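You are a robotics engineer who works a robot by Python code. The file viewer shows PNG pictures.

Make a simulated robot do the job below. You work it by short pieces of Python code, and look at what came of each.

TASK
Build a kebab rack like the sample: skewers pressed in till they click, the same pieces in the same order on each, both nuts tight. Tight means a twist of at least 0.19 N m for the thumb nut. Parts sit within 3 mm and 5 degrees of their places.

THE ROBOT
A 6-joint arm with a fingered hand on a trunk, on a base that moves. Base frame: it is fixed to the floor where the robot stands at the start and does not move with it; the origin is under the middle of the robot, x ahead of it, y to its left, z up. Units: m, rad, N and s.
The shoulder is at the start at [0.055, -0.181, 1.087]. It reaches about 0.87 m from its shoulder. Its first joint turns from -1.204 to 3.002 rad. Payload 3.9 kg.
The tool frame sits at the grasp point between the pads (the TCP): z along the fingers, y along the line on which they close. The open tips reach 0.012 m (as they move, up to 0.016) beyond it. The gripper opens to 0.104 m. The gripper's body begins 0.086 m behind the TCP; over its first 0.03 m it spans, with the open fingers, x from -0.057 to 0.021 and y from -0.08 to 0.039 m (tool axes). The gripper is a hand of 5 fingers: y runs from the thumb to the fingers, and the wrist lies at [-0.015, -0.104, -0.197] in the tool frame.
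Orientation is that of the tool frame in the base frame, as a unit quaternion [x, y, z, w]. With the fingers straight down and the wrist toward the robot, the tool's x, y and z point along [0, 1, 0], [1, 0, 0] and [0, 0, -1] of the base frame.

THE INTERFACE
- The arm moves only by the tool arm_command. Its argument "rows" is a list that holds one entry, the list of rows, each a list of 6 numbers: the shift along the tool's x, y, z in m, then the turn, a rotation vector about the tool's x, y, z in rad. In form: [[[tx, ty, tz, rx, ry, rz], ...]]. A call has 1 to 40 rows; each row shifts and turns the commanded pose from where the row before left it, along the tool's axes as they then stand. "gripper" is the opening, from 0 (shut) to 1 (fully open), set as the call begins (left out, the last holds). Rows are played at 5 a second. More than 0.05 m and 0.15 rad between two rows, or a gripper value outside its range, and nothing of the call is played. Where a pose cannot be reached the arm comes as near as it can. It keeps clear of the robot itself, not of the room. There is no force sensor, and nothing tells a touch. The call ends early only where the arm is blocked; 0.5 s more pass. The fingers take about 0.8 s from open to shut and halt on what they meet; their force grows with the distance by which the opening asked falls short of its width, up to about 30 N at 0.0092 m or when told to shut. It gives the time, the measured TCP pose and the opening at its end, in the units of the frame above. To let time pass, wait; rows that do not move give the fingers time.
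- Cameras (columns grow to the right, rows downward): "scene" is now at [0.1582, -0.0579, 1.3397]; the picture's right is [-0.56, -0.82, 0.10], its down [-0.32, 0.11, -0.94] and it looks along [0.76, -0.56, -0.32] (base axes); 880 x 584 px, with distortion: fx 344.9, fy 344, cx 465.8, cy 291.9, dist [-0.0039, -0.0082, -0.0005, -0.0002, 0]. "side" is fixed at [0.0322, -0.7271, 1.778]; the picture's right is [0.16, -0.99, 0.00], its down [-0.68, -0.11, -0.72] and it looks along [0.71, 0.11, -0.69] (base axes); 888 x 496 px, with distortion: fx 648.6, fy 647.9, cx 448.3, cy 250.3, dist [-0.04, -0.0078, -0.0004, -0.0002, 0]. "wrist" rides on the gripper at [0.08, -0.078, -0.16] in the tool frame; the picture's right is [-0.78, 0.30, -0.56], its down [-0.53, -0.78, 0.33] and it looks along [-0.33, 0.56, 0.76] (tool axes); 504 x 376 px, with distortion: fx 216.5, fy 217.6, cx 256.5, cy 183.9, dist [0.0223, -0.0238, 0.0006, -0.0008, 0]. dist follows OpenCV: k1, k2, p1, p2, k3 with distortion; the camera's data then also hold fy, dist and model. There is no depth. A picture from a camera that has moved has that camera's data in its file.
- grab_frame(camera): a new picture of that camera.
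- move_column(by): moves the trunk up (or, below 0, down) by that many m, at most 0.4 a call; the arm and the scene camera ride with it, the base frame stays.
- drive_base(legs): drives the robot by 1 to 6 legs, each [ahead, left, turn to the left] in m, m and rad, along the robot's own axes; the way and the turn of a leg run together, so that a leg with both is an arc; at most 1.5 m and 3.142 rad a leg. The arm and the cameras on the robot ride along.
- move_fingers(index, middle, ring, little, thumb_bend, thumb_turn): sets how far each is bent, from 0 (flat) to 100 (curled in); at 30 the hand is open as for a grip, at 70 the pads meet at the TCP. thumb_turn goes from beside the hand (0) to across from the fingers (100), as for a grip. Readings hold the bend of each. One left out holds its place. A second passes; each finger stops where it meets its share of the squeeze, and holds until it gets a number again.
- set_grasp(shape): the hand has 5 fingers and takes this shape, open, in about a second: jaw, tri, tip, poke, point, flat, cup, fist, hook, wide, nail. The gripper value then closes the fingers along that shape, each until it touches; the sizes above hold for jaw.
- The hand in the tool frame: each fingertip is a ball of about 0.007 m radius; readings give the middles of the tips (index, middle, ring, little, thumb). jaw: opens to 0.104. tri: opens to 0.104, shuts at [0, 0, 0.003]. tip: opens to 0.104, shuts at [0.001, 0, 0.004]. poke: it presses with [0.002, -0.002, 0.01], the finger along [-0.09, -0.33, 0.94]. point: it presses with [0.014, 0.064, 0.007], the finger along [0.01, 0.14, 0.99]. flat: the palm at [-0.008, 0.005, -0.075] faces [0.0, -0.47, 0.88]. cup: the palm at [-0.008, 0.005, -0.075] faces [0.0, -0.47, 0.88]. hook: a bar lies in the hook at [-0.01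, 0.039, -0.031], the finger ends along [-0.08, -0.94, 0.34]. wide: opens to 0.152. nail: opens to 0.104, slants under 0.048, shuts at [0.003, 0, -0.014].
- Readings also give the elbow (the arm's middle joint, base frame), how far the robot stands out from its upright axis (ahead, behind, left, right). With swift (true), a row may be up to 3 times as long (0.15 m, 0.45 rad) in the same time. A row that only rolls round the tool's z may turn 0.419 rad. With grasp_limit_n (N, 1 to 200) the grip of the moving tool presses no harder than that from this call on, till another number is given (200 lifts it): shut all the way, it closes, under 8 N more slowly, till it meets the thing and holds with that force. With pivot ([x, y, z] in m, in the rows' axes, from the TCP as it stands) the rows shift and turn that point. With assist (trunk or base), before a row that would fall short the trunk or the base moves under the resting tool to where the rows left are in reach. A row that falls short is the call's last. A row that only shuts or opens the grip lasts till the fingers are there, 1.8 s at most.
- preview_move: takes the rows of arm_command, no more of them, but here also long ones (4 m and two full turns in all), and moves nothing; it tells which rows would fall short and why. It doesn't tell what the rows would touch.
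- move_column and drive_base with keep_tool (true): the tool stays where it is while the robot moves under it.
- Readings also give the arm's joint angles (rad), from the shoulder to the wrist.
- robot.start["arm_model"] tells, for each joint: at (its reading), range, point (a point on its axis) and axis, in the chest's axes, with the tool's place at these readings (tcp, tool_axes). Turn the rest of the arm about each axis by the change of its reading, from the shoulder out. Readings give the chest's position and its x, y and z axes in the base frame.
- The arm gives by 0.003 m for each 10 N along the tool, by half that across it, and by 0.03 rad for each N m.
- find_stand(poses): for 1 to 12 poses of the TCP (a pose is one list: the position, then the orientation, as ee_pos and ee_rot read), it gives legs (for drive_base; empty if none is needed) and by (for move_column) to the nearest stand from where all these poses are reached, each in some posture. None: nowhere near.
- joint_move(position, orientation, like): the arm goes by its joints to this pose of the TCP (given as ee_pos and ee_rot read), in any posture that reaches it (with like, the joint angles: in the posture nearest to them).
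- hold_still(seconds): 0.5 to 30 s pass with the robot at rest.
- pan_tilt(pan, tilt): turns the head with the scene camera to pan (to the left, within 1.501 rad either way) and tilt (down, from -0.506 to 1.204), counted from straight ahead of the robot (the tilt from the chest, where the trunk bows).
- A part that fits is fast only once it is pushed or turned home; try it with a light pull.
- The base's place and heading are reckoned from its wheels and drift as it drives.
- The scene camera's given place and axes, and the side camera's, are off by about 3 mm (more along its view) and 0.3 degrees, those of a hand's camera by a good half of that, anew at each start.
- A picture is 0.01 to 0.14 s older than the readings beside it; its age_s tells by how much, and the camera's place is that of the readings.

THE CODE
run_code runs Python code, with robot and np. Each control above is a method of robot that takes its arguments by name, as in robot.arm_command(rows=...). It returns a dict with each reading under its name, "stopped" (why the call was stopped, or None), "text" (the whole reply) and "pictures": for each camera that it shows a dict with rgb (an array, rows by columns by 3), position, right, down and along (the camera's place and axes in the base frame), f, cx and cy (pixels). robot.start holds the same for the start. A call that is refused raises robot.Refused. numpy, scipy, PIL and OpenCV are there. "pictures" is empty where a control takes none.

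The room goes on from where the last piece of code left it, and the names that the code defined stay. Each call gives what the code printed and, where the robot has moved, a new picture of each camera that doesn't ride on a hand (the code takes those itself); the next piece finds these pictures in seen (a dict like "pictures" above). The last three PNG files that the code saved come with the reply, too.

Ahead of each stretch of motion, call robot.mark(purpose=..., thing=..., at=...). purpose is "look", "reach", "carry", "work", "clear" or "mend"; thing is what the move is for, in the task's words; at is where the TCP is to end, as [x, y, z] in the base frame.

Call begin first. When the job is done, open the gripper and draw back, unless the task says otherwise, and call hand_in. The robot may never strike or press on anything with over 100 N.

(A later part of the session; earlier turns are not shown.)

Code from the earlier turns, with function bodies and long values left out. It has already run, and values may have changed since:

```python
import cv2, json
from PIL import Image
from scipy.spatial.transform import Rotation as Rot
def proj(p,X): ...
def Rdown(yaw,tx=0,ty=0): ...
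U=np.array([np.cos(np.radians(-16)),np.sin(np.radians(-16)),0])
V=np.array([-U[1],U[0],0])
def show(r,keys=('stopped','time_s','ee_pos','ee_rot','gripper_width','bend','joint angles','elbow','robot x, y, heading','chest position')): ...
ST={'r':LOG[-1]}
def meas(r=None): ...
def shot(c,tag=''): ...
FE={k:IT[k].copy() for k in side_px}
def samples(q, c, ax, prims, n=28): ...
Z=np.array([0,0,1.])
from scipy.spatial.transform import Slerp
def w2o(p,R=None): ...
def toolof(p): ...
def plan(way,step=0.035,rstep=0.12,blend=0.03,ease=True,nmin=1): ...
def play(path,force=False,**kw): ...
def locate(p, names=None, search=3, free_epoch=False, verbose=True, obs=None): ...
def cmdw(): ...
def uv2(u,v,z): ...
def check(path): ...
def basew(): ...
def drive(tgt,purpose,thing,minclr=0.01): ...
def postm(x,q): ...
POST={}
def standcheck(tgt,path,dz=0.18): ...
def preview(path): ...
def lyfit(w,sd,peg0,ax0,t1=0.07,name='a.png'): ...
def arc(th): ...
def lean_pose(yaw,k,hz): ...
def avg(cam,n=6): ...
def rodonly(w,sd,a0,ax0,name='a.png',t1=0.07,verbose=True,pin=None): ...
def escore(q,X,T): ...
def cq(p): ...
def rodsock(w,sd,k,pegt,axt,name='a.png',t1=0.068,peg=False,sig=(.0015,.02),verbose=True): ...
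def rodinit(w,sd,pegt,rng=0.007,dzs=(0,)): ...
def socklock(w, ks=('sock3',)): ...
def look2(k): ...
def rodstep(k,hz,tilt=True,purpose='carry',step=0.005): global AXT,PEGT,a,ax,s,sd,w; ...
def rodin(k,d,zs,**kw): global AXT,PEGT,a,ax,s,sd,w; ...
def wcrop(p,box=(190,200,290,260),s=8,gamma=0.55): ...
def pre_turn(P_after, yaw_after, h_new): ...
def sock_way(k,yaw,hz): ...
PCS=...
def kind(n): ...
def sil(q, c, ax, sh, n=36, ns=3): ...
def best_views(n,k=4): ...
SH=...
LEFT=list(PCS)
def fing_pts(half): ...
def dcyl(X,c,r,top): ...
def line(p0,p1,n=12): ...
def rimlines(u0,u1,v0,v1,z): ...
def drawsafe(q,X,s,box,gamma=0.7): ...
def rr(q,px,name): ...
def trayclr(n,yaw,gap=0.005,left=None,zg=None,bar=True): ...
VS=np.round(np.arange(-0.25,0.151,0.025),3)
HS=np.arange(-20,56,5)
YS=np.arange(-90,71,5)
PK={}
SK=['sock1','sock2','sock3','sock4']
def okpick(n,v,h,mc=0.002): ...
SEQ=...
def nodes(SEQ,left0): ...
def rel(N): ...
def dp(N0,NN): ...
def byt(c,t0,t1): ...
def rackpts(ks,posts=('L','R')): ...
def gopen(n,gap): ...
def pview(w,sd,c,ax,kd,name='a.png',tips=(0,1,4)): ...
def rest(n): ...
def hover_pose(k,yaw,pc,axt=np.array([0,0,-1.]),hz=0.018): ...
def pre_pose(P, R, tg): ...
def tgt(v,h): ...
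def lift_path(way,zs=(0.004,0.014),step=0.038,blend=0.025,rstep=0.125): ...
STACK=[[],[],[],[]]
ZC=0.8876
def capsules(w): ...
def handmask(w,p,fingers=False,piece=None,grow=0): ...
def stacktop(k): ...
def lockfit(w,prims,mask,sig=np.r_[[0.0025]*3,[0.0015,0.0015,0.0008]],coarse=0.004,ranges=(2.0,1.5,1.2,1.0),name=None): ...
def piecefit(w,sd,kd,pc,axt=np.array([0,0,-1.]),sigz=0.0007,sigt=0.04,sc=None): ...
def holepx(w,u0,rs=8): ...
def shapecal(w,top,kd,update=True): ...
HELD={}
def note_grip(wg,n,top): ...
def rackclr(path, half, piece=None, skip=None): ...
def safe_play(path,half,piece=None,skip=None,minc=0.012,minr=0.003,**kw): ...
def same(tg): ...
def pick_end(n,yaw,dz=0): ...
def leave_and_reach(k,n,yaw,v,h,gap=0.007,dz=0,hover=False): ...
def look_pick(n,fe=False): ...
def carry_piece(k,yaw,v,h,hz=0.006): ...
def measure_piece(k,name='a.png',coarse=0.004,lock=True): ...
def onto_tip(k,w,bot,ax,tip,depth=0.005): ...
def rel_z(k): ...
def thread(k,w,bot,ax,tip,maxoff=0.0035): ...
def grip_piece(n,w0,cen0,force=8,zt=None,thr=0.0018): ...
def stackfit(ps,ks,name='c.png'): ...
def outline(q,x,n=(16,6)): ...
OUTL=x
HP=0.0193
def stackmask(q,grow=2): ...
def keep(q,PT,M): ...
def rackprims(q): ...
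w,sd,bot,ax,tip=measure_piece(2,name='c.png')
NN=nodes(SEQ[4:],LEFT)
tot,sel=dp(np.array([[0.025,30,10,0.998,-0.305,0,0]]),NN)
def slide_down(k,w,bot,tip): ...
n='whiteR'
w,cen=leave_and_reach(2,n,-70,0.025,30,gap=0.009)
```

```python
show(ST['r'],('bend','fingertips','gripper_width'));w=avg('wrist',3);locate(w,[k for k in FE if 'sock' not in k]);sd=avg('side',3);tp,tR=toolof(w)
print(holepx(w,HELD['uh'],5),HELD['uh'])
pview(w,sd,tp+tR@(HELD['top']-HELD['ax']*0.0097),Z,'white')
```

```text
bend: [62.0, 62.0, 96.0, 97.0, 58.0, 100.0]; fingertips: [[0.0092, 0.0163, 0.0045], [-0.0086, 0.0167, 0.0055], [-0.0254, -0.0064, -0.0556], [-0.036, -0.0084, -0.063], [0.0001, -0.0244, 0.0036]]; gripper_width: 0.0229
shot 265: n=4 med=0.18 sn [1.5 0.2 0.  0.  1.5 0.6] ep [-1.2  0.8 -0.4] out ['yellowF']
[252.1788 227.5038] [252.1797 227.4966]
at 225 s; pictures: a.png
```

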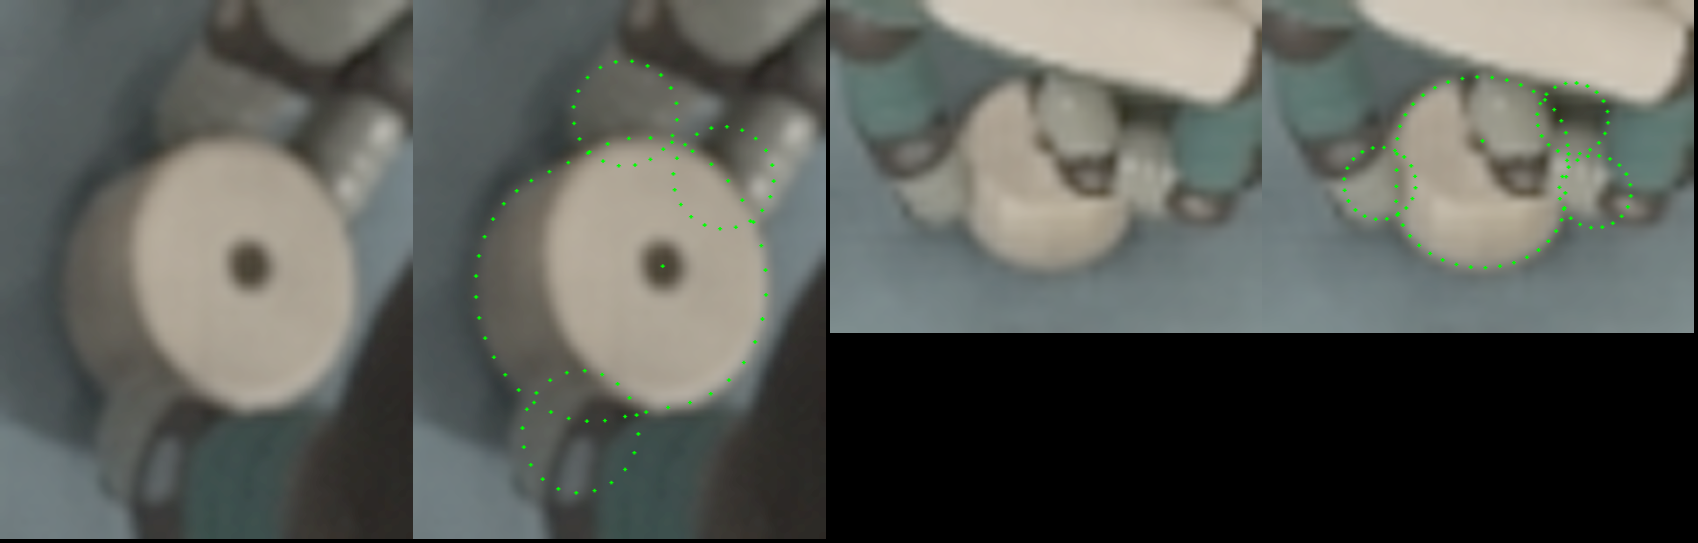

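```python
def choose(cands,half,piece=None,skip=None):
    out=[]
    for path in cands:
        ck=check(path)
        if ck['err']>6e-4: continue
        sc_=min(ck['sv']/0.04,ck['clr']/0.025,ck['lim']/0.1,1.1)-0.02*len(path)-0.3*max(0,ck['dq']-0.18);out.append((sc_,len(out),path))
    out.sort(key=lambda t:-t[0])
    for sc_,i,path in out:
        if rackclr(path,half,piece,skip)>0.003: return path
    raise RuntimeError('no path')
def yawof(R): return np.degrees(np.arctan2(R[1,1],R[0,1]))
def carry_piece(k,yaw,v,h,hz=0.006):
    kd=HELD['kd'];Rp=SH[kd][0];pc=HELD['top']-HELD['ax']*0.0097;tg=tgt(v,h);cp,cR=cmdw();name=kd+' piece';y0=yawof(cR)
    P,R=hover_pose(k,yaw,pc,HELD['ax'],hz);Ph,_=hover_pose(k,yaw,pc,HELD['ax'],0.018)
    robot.mark(purpose='carry',thing=name,at=[float(a_) for a_ in w2o(P)])
    if same(tg):
        C=[]
        for u in(0.97,1.0,1.03):
            for f in(0.35,0.55,0.75,0.95):
                path=lift_path([(cp+[0,0,0.055],cR),(uv2(u,-0.165,Ph[2]),Rdown(y0+(yaw-y0)*f)),(Ph+[0,0,0.002],R),(P,R)],step=0.04);C.append(path+path[-1:])
        r=safe_play(choose(C,Rp+0.007,Rp),Rp+0.007,Rp,minr=0.002)
    else:
        P1,R1=pre_pose(Ph,R,tg);way=[(cp+[0,0,0.055],cR)];C=[]
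        if P1@V>-0.165:
            for u in(0.97,1.0,1.03):
                for f in(0.5,0.7,0.9): C.append(lift_path(way+[(uv2(u,-0.175,Ph[2]),Slerp([0,1],Rot.from_matrix(np.array([cR,R1])))(f).as_matrix()),(P1,R1)],step=0.04))
        else: C=[lift_path(way+[(P1,R1)],step=0.04)]
        r=safe_play(choose(C,Rp+0.007,Rp),Rp+0.007,Rp,minr=0.002)
        if abs(r['gripper_width']-HELD['width'])>0.004: raise RuntimeError('grip changed')
        drive(tg,'carry',name)
    print('width',ST['r']['gripper_width'],HELD['width']);return measure_piece(k)
def leave_and_reach(k,n,yaw,v,h,gap=0.007,dz=0,hover=False):
    kd=HELD['kd'];g_rel=min(1,(2*SH[kd][0]+0.007)/0.104);g=gopen(n,gap);cp,cR=cmdw();tg=tgt(v,h);pe,Rg=pick_end(n,yaw,dz);up=np.r_[cp[:2],1.014]
    if HELD.get('stacked')!=HELD['n']: STACK[k].append(kd);HELD['stacked']=HELD['n']
    ap=[(pe+[0,0,0.05],Rg),(pe+[0,0,0.02],Rg)] if hover else [(pe+[0,0,0.045],Rg),(pe,Rg)]
    name=kind(n)+' piece'
    if same(tg):
        y0=yawof(cR);C=[];gg=g if g>g_rel-0.02 else g_rel
        for u in(0.97,1.0,1.03):
            for f in(0.1,0.3,0.5,0.7): C.append([w2o(cp,cR)]+plan([w2o(*a_) for a_ in [(up,cR),(uv2(u,-0.155,1.014),Rdown(y0+(yaw-y0)*f))]+ap],step=0.04,blend=0.025,rstep=0.125))
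        path=choose(C,gg*0.052+0.007,None,k);robot.mark(purpose='reach',thing=name,at=[float(a_) for a_ in path[-1][0]])
        r=safe_play(path,gg*0.052+0.007,skip=k,gripper=gg)
    else:
        path=[w2o(cp,cR)]+plan([w2o(up,cR)],step=0.035)
        robot.mark(purpose='clear',thing=kd+' piece',at=[float(a_) for a_ in path[-1][0]])
        r=safe_play(path,g_rel*0.052+0.007,skip=k,gripper=g_rel)
        drive(tg,'reach',name);cp,cR=cmdw();C=[]
        if cp@V>-0.15:
            for u in(0.97,1.0,1.03):
                for f in(0.1,0.3,0.5): C.append(plan([w2o(*a_) for a_ in [(uv2(u,-0.16,1.014),Slerp([0,1],Rot.from_matrix(np.array([cR,Rg])))(f).as_matrix())]+ap],step=0.04,blend=0.025,rstep=0.125))
        else: C=[plan([w2o(*a_) for a_ in ap],step=0.04,blend=0.025,rstep=0.125)]
        path=choose(C,g*0.052+0.007);robot.mark(purpose='reach',thing=name,at=[float(a_) for a_ in path[-1][0]])
        r=safe_play(path,g*0.052+0.007,gripper=g)
    return look_pick(n)
w,sd,bot,ax,tip=carry_piece(0,5,0.025,30)
ok=False
if np.linalg.norm(HELD['du'])<1.0: ok,w,bot,tip=thread(0,w,bot,ax,tip)
```

```text
rack gap 0.0078 t=229.3 rows=20 {'err': 0.0, 'sv': 0.022, 'clr': 0.027, 'lim': 0.55, 'dq': 0.18} world [ 1.0187 -0.1949  1.0038] err mm [-0.9  0.5 -0.6] mrad [-3. -2.  1.] w 0.0215
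width 0.0215 0.0229
lock [ 0.3 -0.3 -4.6  1.  -0.5  0.2] n 147 mad 0.41
bottom hole - tip [ 2.53 -0.63  5.96] axis [-0.002  0.003  1.   ] | hole px moved [ 0.08 -0.78] | side: left,up [ 1.2 -0.5] lower by -0.18
t=231.1 rows=4 {'err': 0.0, 'sv': 0.062, 'clr': 0.056, 'lim': 0.55, 'dq': 0.01} world [ 1.0158 -0.1943  0.9932] err mm [-1.   0.3 -0.3] mrad [-3. -5. -1.] w 0.0213
lock [-1.2 -1.3 -1.1  0.1  0.4  0.2] n 125 mad 0.37
bottom hole - tip [-1.45  1.39 -5.09] axis [-0.005  0.003  1.   ] | hole px moved [ 0.22 -1.03] | side: left,up [ 0.1 -0.1] lower by 0.01
threaded dz lag -0.3
at 231 s; pictures: scene, side, a.png
```

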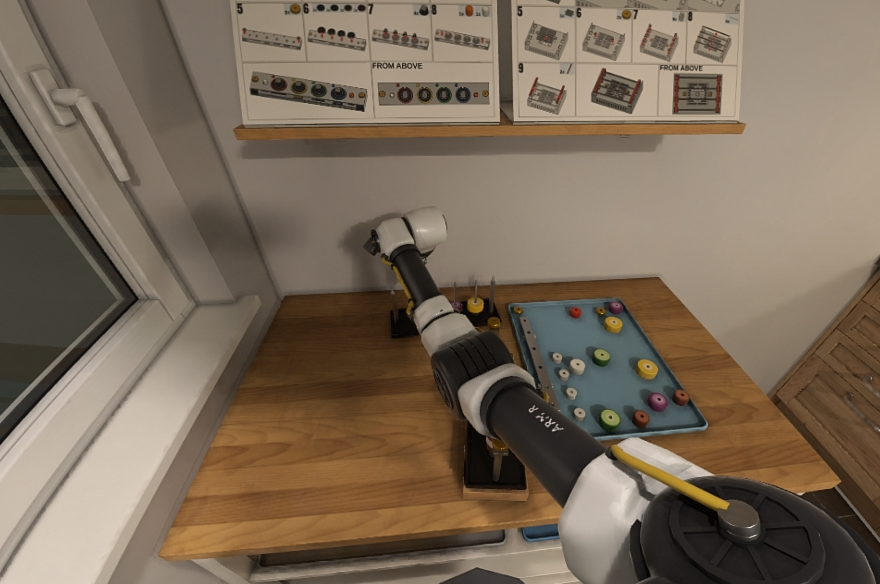

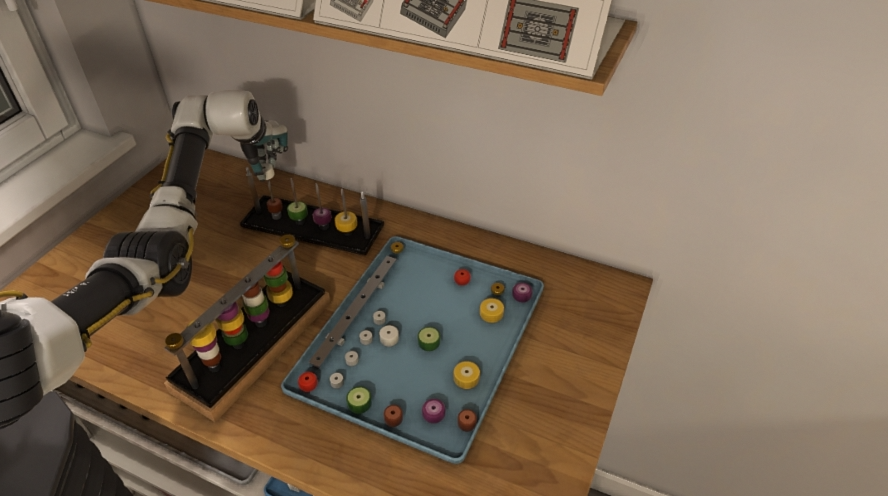

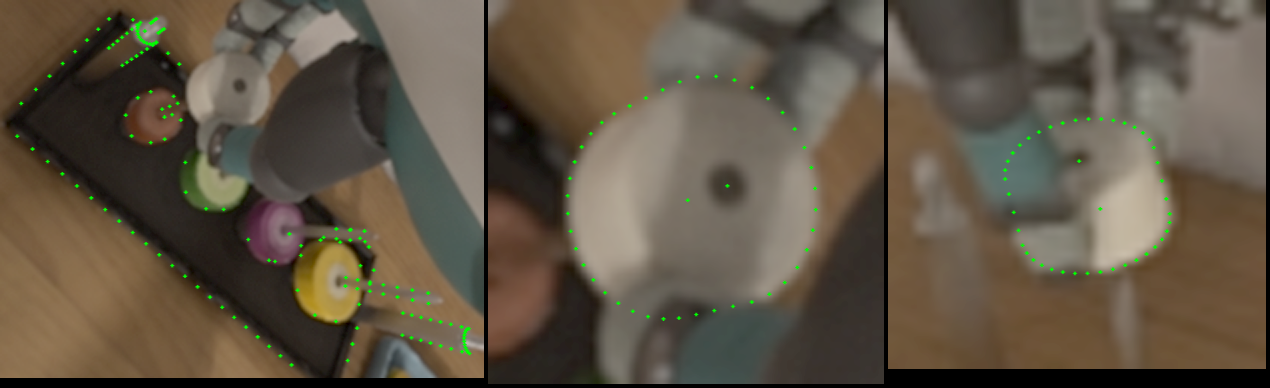

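```python
r=slide_down(0,w,bot,tip);wlow=shot('wrist');Image.fromarray(wcrop(wlow,(150,130,330,300),4)).save('b.png')
if abs((meas()[0]-ST['cmd'][0])[2])<0.003:
    n='redF';w,cen=leave_and_reach(0,n,-35,0.025,30,gap=0.008,dz=-0.001)
```

```text
t=232.6 rows=6 {'err': 0.0, 'sv': 0.047, 'clr': 0.047, 'lim': 0.54, 'dq': 0.06} world [ 1.0168 -0.1956  0.9245] err mm [-1.  -0.   0.6] mrad [-0.  1. -1.] w 0.0213
lowered 70 [[0.0092, 0.0163, 0.0045], [-0.0086, 0.0167, 0.0055], [-0.0257, -0.0041, -0.0658], [-0.0376, -0.0057, -0.0714], [0.0001, -0.0228, 0.0026]]
rack gap 0.0082 t=237.5 rows=18 {'err': 0.0, 'sv': 0.035, 'clr': 0.022, 'lim': 0.55, 'dq': 0.16} world [ 0.888  -0.6152  0.8806] err mm [-0.4 -0.6  0.1] mrad [-1. -3.  3.] w 0.0465
shot 272: n=2 med=0.11 sn [-0.3 -0.2  1.9  0.3  0.2  0.3] ep [-1.2  0.8 -0.4] out []
piece in tool [1.2 0.3 5.8] vs map [-0.3  0.3  0. ]
at 238 s; pictures: scene, side, b.png, a.png
```

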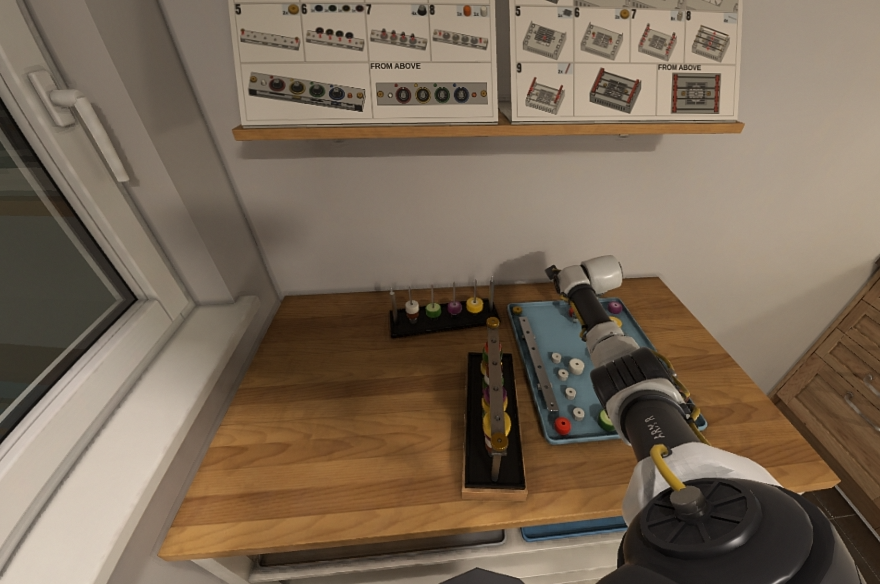

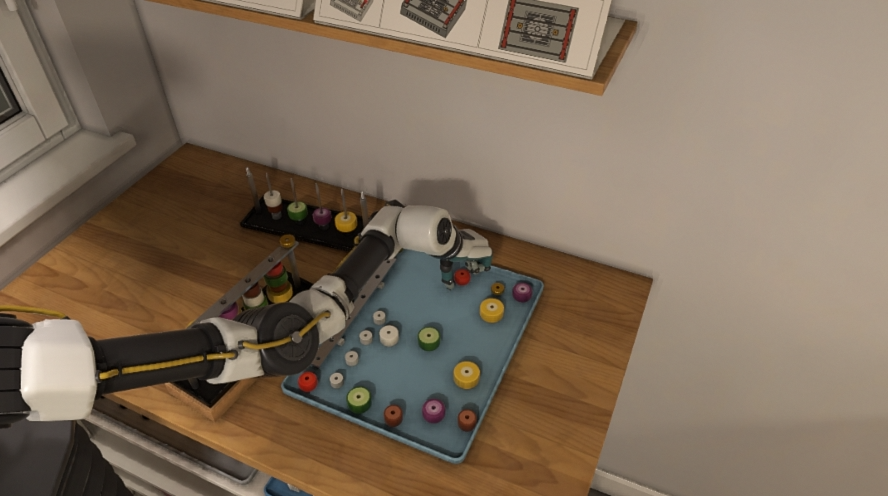

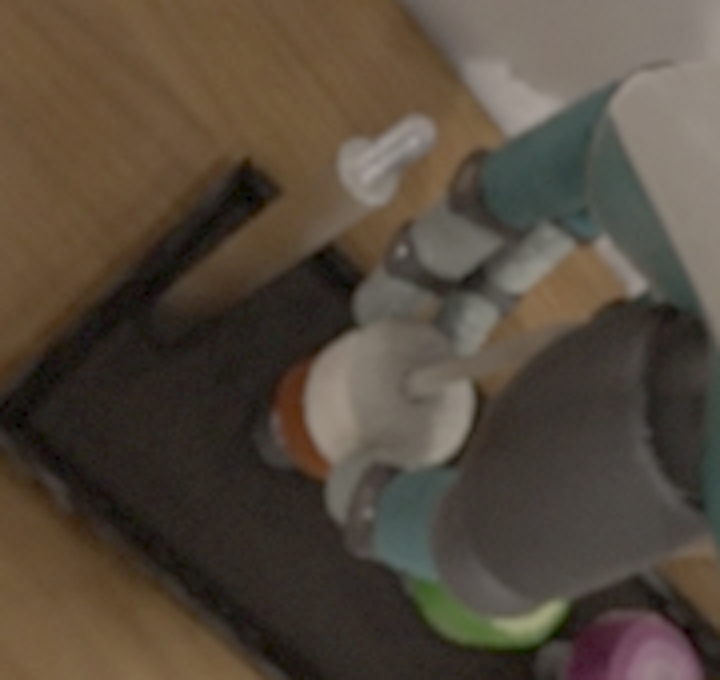

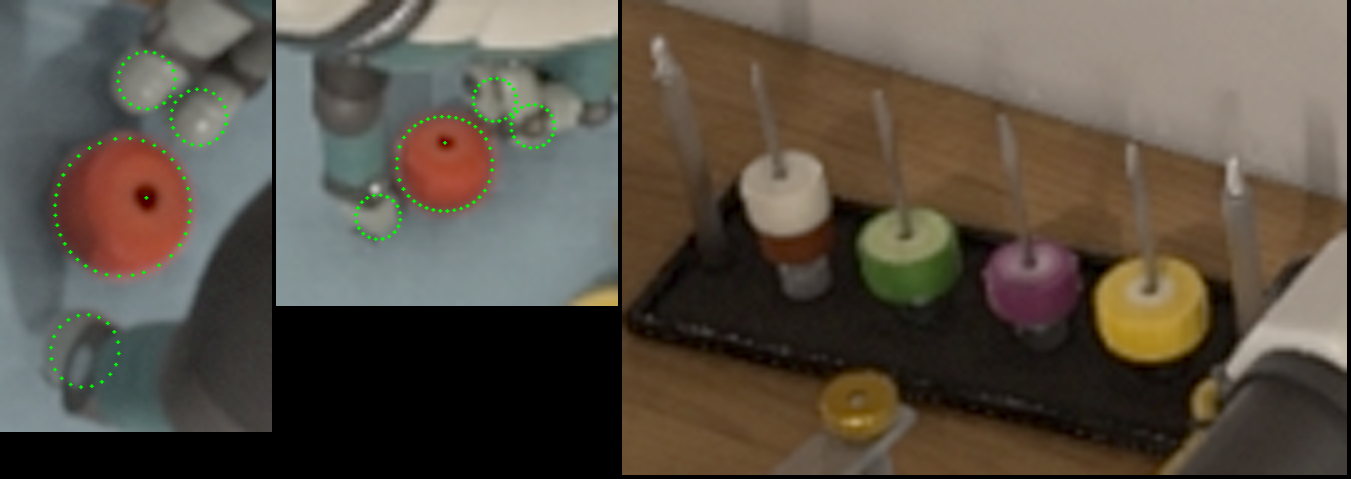

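```python
SH['red'][0]=0.016
r=grip_piece(n,w,cen,thr=np.array([0.0022,0.0035]))
w,sd,bot,ax,tip=carry_piece(1,15,0.025,30)
ok=False
if np.linalg.norm(HELD['du'])<1.1: ok,w,bot,tip=thread(1,w,bot,ax,tip)
```

```text
t 239.2 w 0.0251 [61.0, 61.0, 99.0, 100.0, 59.0, 100.0] [[0.008, 0.0171, 0.0034], [-0.0085, 0.0181, 0.0037], [-0.0244, -0.007, -0.0614], [-0.036, -0.0075, -0.0666], [-0.0002, -0.0225, 0.0029]]
few features ['yellowF']
grip: top in tool [ 0.8 -2.2 -4.1] moved [-3.2  1.1  0. ]
z before/after -3.9 -4.1 top [ 0.7 -2.1 -4. ] width 0.0251
rack gap 0.0084 t=242.7 rows=16 {'err': 0.0, 'sv': 0.039, 'clr': 0.033, 'lim': 0.56, 'dq': 0.15} world [ 1.0078 -0.2483  1.0039] err mm [-1.1  2.2 -0.5] mrad [ 6.  3. -1.] w 0.025
width 0.025 0.0251
lock [-0.3 -0.4 -0.2 -1.3  0.4  0.2] n 157 mad 0.3
bottom hole - tip [-0.9   2.03  6.4 ] axis [ 0.002 -0.003  1.   ] | hole px moved [ 0.02 -0.05] | side: left,up [ 1.1 -0.3] lower by -0.24
t=243.8 rows=4 {'err': 0.0, 'sv': 0.061, 'clr': 0.051, 'lim': 0.69, 'dq': 0.03} world [ 1.0076 -0.2512  0.9929] err mm [-1.9  0.6 -0.1] mrad [ 6.  3. -3.] w 0.025
lock [-1.9 -3.6 -2.   0.2  0.7  0.3] n 142 mad 0.28
bottom hole - tip [ 0.57 -1.09 -6.17] axis [-0.001 -0.004  1.   ] | hole px moved [ 0.02 -0.1 ] | side: left,up [-0.8 -0.9] lower by 0.54
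threaded dz lag -0.1
at 244 s; pictures: scene, side, a.png
```

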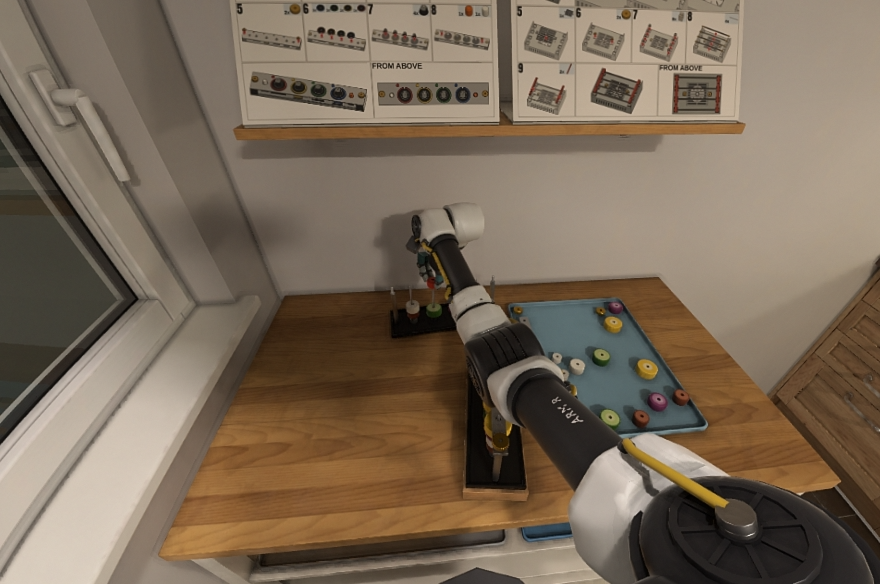

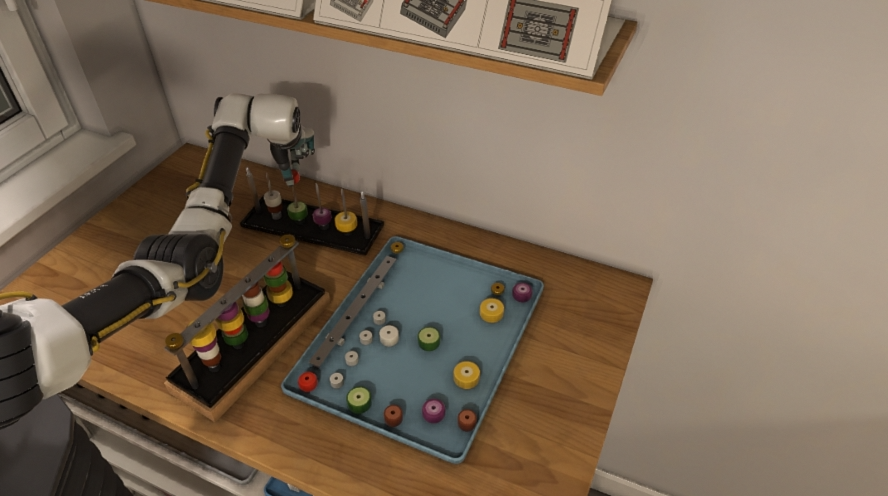

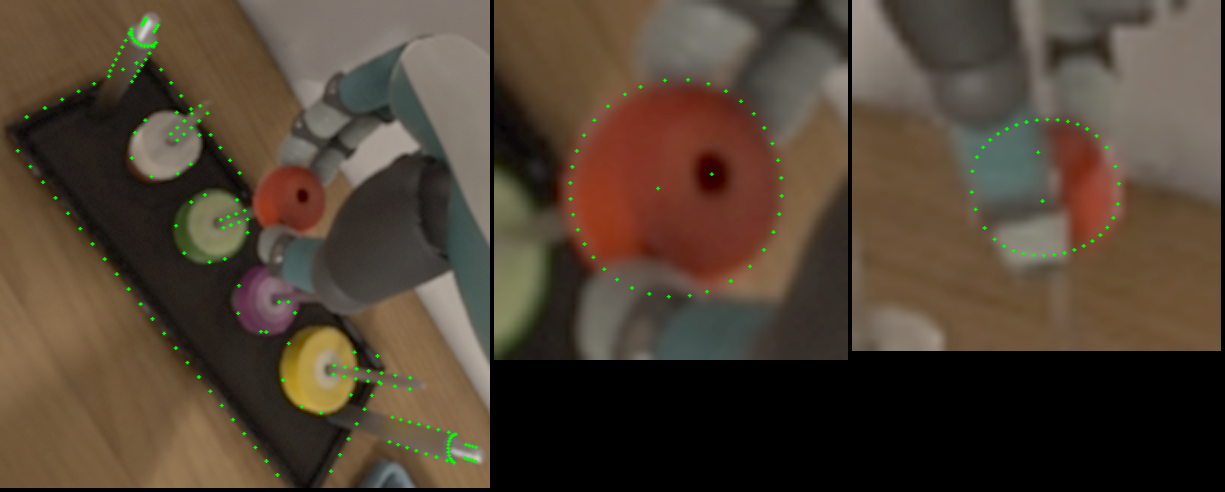

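```python
def nextplan(i,show_all=False):
    b=basew();bv=np.r_[b[:2],0]@V;cp,cR=cmdw();v0=VS[np.abs(VS-bv).argmin()];h0=HS[np.abs(HS-(np.degrees(b[2])+16)).argmin()]
    NN=nodes(SEQ[i:],LEFT);tot,sel=dp(np.array([[v0,h0,yawof(cR),cp[0],cp[1],0,0]]),NN)
    for (n,k),a_,b_ in list(zip(SEQ[i:],sel[::2],sel[1::2]))[:16 if show_all else 1]: print(f'{n:8s} pick v{a_[0]:6.3f} h{a_[1]:4.0f} yaw{a_[2]:4.0f} clr{a_[6]*1e3:4.0f} -> S{k+1} v{b_[0]:6.3f} h{b_[1]:4.0f} yaw{b_[2]:4.0f} q{b_[6]:.2f}')
    return SEQ[i],sel[0],sel[1]
r=slide_down(1,w,bot,tip)
(n,k),A_,B_=nextplan(6)
if abs((meas()[0]-ST['cmd'][0])[2])<0.003: w,cen=leave_and_reach(1,n,A_[2],A_[0],A_[1],gap=0.009)
```

```text
t=245.3 rows=6 {'err': 0.0, 'sv': 0.049, 'clr': 0.038, 'lim': 0.67, 'dq': 0.05} world [ 1.0086 -0.2508  0.9233] err mm [-0.5  0.3 -0.6] mrad [ 3. -2. -1.] w 0.0253
lowered 69 [[0.0091, 0.0181, 0.0037], [-0.0085, 0.0181, 0.0037], [-0.0249, -0.0044, -0.0664], [-0.0368, -0.0056, -0.0697], [0.0014, -0.0225, 0.0028]]
greenM   pick v 0.025 h   0 yaw -15 clr  43 -> S3 v 0.025 h  30 yaw  15 q1.24
rack gap 0.0111 t=247.4 rows=5 {'err': 0.0, 'sv': 0.049, 'clr': 0.038, 'lim': 0.67, 'dq': 0.09} world [ 1.0076 -0.253   1.0138] err mm [-1.5 -1.9 -0.2] mrad [ 3. -2. -1.] w 0.0392
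shot 279: n=10 med=0.15 sn [ 0.2 -0.3  0.  -0.  -0.   0.1] ep [-1.2  2.5  5.9] out []
t=249.5 drive [-0.001  0.    -0.526] clr 0.055 base u,v,h 0.2564 0.0272 -0.68 tcp [ 0.8015 -0.6039  1.0151]
rack gap 0.2355 t=251.0 rows=6 {'err': 0.0, 'sv': 0.069, 'clr': 0.036, 'lim': 0.68, 'dq': 0.13} world [ 0.7304 -0.5778  0.8807] err mm [-0.4  0.4 -0.6] mrad [4. 1. 1.] w 0.0535
shot 280: n=3 med=0.26 sn [-0.1 -1.8  1.4  2.2 -0.6 -0.7] ep [-1.2  2.5  5.9] out ['whiteL', 'cup3']
piece in tool [ 1.9 -1.5  6. ] vs map [0.1 0.1 0. ]
at 251 s; pictures: scene, side, a.png
```

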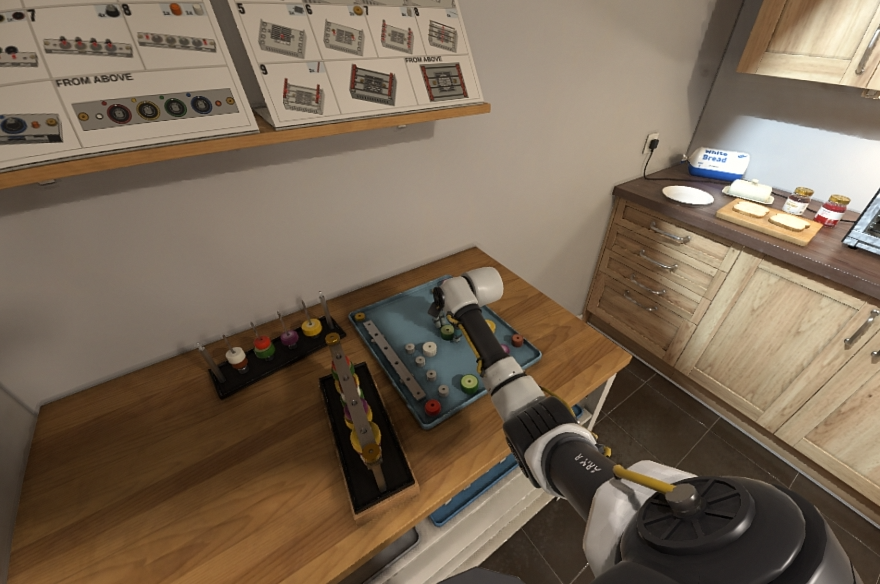

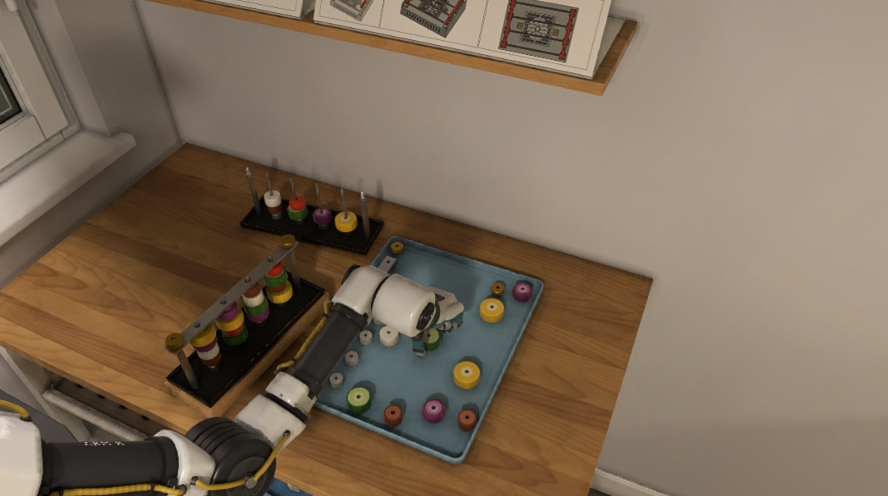

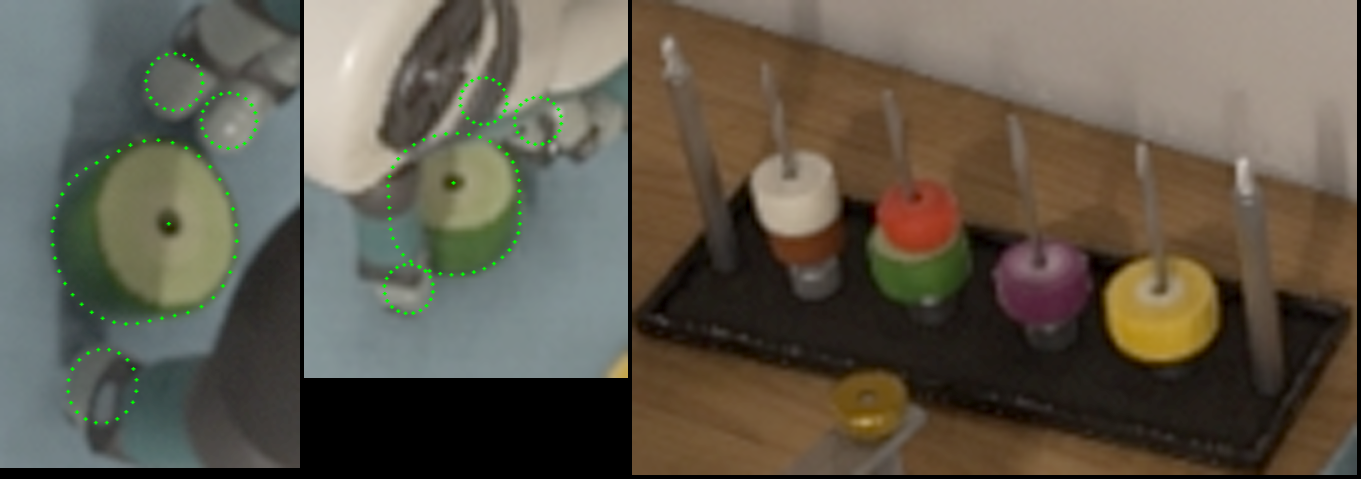

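```python
TH=np.array([0.0022,0.0035])
r=grip_piece(n,w,cen,thr=TH)
w,sd,bot,ax,tip=carry_piece(k,B_[2],B_[0],B_[1])
ok=False
if np.linalg.norm(HELD['du'])<1.1: ok,w,bot,tip=thread(k,w,bot,ax,tip)
```

```text
t 252.3 w 0.0331 [58.0, 59.0, 96.0, 97.0, 56.0, 100.0] [[0.0082, 0.0229, 0.0041], [-0.0091, 0.0221, 0.0042], [-0.025, -0.0053, -0.0575], [-0.0362, -0.008, -0.0629], [0.0003, -0.0271, 0.0029]]
grip: top in tool [ 2.  -2.6 -3. ] moved [-1.1  0.5  0. ]
z before/after -3.7 -3.0 top [ 2.1 -2.8 -3.2] width 0.0331
rack gap 0.2603 t=254.4 rows=8 {'err': 0.0, 'sv': 0.058, 'clr': 0.04, 'lim': 0.66, 'dq': 0.13} world [ 0.7608 -0.6515  1.0173] err mm [-2.2  0.1  0.2] mrad [2. 3. 3.] w 0.0321
shot 283: n=7 med=0.08 sn [-0.4 -0.2  0.  -0.  -0.   0. ] ep [-1.1  1.5 -2.4] out []
t=256.7 drive [-0.     0.     0.535] clr 0.053 base u,v,h 0.2523 0.0277 29.84 tcp [ 0.9989 -0.3081  1.0173]
width 0.0324 0.0331
lock [-1.9 -1.3  0.7 -0.  -0.3  0.4] n 150 mad 0.37
bottom hole - tip [ 0.31 -1.23 19.23] axis [0.003 0.001 1.   ] | hole px moved [ 0.81 -0.54] | side: left,up [0.6 2.1] lower by -0.9
t=257.5 rows=4 {'err': 0.0, 'sv': 0.058, 'clr': 0.058, 'lim': 0.68, 'dq': 0.03} world [ 1.0002 -0.3069  1.0022] err mm [ 1.6 -0.  -0.4] mrad [-0.  0. -0.] w 0.0323
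lock [-0.6 -1.5 -0.2 -0.5  0.9  0.5] n 143 mad 0.36
bottom hole - tip [0.85 0.19 3.76] axis [0.003 0.002 1.   ] | hole px moved [ 0.86 -0.48] | side: left,up [-0.5 -1. ] lower by 0.51
t=258.8 rows=4 {'err': 0.0, 'sv': 0.058, 'clr': 0.056, 'lim': 0.71, 'dq': 0.02} world [ 0.9996 -0.3064  0.9927] err mm [ 1.4  0.7 -1.1] mrad [-0.  0. -0.] w 0.0327
lock [-1.9 -2.9 -0.5  0.4  0.2  0.4] n 131 mad 0.29
bottom hole - tip [ 0.66 -1.01 -5.04] axis [0.002 0.002 1.   ] | hole px moved [ 1.33 -0.5 ] | side: left,up [-0.1 -1.1] lower by 0.4
threaded dz lag -1.1
at 259 s; pictures: scene, side, a.png
```

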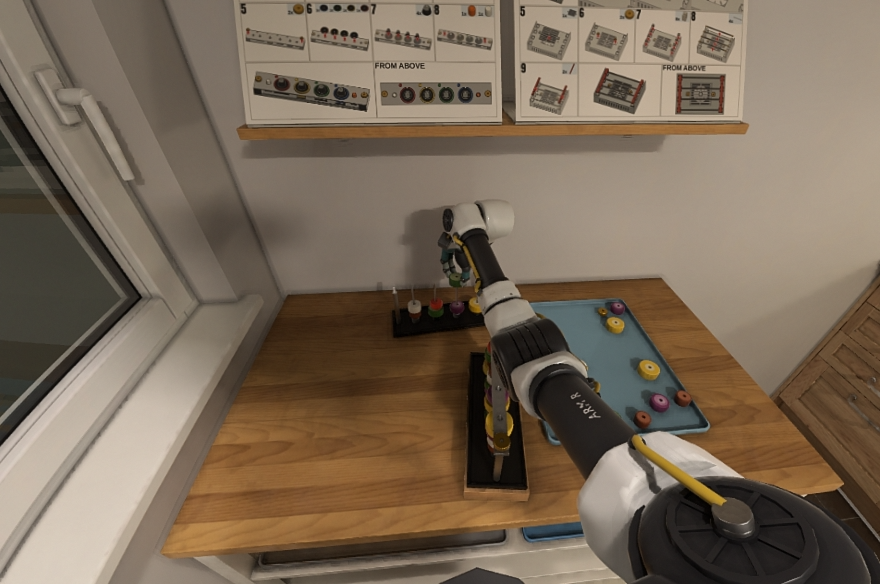

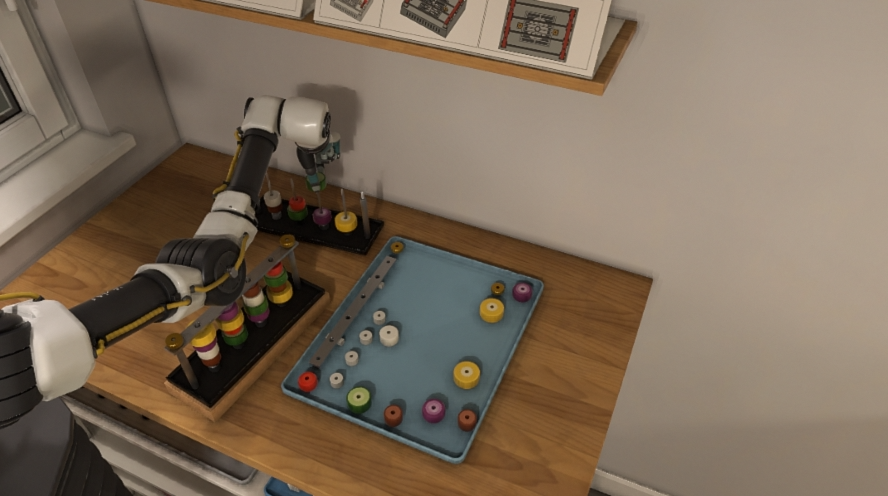

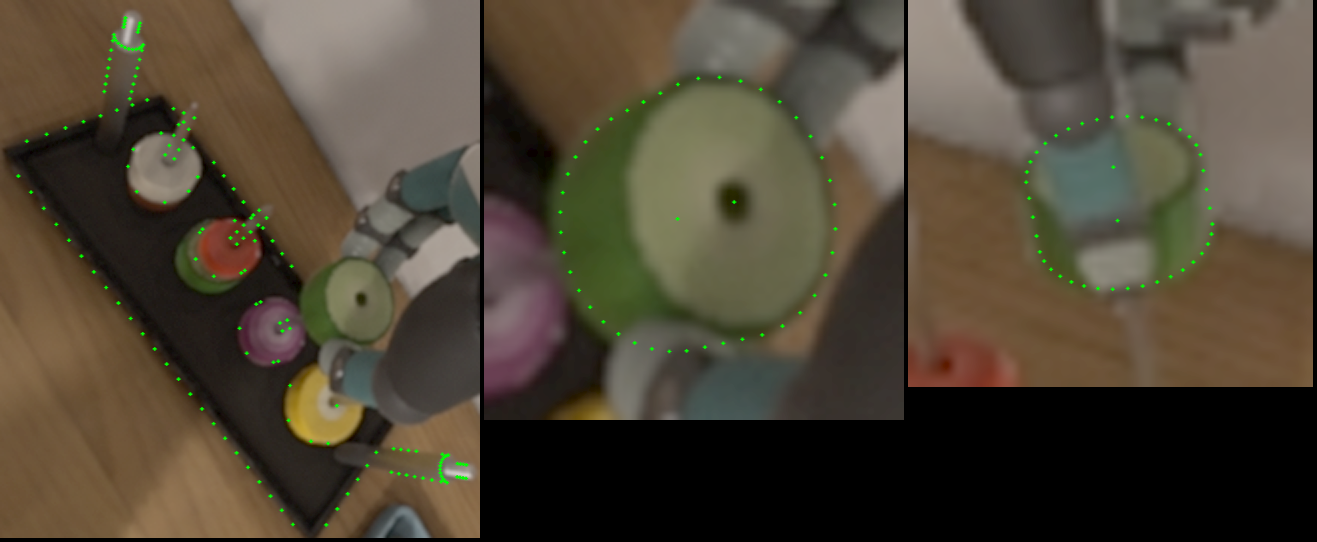

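```python
import inspect
r=slide_down(2,w,bot,tip)
(n,k),A_,B_=nextplan(7,show_all=True)
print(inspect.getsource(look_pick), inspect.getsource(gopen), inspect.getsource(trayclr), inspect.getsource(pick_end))
```

```text
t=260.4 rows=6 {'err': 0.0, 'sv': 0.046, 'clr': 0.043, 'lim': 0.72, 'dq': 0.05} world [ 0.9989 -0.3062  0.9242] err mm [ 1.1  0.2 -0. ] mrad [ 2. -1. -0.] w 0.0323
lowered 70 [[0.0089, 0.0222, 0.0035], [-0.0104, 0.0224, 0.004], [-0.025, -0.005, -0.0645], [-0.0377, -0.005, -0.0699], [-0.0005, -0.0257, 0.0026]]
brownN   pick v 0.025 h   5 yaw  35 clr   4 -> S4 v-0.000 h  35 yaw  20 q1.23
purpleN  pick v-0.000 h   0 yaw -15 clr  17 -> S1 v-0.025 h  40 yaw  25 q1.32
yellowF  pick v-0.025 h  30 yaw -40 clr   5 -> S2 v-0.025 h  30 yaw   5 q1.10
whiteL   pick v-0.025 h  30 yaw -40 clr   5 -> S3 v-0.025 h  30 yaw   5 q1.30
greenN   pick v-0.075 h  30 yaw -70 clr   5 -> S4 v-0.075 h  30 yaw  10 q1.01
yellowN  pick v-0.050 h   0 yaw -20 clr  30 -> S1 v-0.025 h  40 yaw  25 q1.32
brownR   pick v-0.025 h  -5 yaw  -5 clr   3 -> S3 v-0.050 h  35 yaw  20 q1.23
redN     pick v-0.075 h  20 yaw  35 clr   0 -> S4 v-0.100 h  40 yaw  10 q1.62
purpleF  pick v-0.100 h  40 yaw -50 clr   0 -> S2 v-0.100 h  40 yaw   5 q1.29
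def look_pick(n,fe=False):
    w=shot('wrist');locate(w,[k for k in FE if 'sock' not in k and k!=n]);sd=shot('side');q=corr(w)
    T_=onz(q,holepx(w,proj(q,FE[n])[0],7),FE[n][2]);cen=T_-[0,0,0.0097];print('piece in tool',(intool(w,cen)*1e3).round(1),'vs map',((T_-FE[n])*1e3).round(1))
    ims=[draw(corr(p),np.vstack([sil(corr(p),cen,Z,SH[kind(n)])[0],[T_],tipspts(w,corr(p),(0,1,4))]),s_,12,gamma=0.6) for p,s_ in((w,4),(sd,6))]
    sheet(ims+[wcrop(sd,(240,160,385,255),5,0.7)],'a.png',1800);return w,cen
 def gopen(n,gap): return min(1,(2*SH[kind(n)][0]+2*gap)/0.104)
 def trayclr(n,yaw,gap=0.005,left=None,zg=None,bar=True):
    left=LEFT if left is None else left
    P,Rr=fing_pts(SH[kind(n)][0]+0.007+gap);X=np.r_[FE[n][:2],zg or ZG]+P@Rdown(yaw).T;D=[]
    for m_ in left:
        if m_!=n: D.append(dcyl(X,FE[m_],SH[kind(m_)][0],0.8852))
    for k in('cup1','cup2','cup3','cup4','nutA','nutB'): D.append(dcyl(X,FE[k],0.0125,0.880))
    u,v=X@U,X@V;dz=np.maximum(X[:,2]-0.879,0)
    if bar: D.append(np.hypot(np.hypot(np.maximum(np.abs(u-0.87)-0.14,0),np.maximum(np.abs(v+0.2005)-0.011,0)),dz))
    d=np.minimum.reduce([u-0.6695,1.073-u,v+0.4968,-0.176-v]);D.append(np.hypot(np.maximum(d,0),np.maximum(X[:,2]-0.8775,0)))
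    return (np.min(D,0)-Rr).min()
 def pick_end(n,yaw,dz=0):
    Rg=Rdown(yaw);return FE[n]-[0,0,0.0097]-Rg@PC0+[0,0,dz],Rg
at 260 s; pictures: scene, side
```

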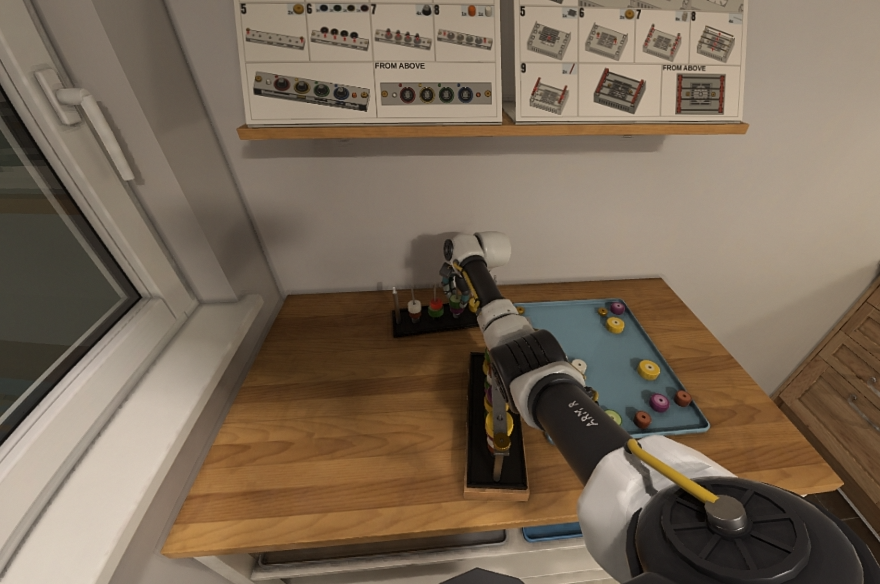

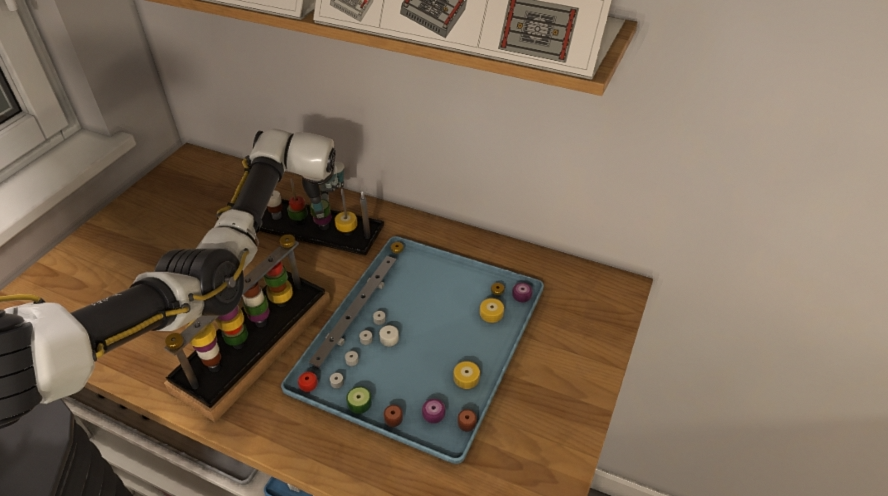

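```python
print([round(trayclr('brownN',A_[2],gap=g_)*1e3,1) for g_ in (0.003,0.004,0.005,0.007)], FE['brownN']@U, FE['brownN']@V)
w,cen=leave_and_reach(2,n,A_[2],A_[0],A_[1],gap=0.005,hover=True)
```

```text
[np.float64(4.9), np.float64(4.4), np.float64(3.8), np.float64(2.8)] 0.6990019722998355 -0.37039101402233865
rack gap 0.0099 t=262.6 rows=5 {'err': 0.0, 'sv': 0.046, 'clr': 0.043, 'lim': 0.68, 'dq': 0.08} world [ 0.9993 -0.3049  1.0124] err mm [ 1.5  1.5 -1.6] mrad [ 0. -3.  2.] w 0.0458
shot 290: n=11 med=0.16 sn [-0.1 -0.4  0.  -0.  -0.   0. ] ep [-2.1  1.9  4.5] out ['purpleF']
t=264.6 drive [ 0.004 -0.001 -0.434] clr 0.057 base u,v,h 0.2606 0.0239 5.54 tcp [ 0.8263 -0.5914  1.0143]
rack gap 0.2129 t=267.6 rows=9 {'err': 0.0, 'sv': 0.032, 'clr': 0.056, 'lim': 0.55, 'dq': 0.23} world [ 0.5696 -0.5499  0.9002] err mm [ 0.  -0.6 -1.2] mrad [10.  2. -0.] w 0.0383
shot 291: n=11 med=0.37 sn [-0.  -2.6 -2.   2.   0.1  0.6] ep [-2.1  1.9  4.5] out ['brownR', 'bar5']
piece in tool [ 2.2 -1.9 25.1] vs map [-0.3  0.1  0. ]
at 268 s; pictures: scene, side, a.png
```

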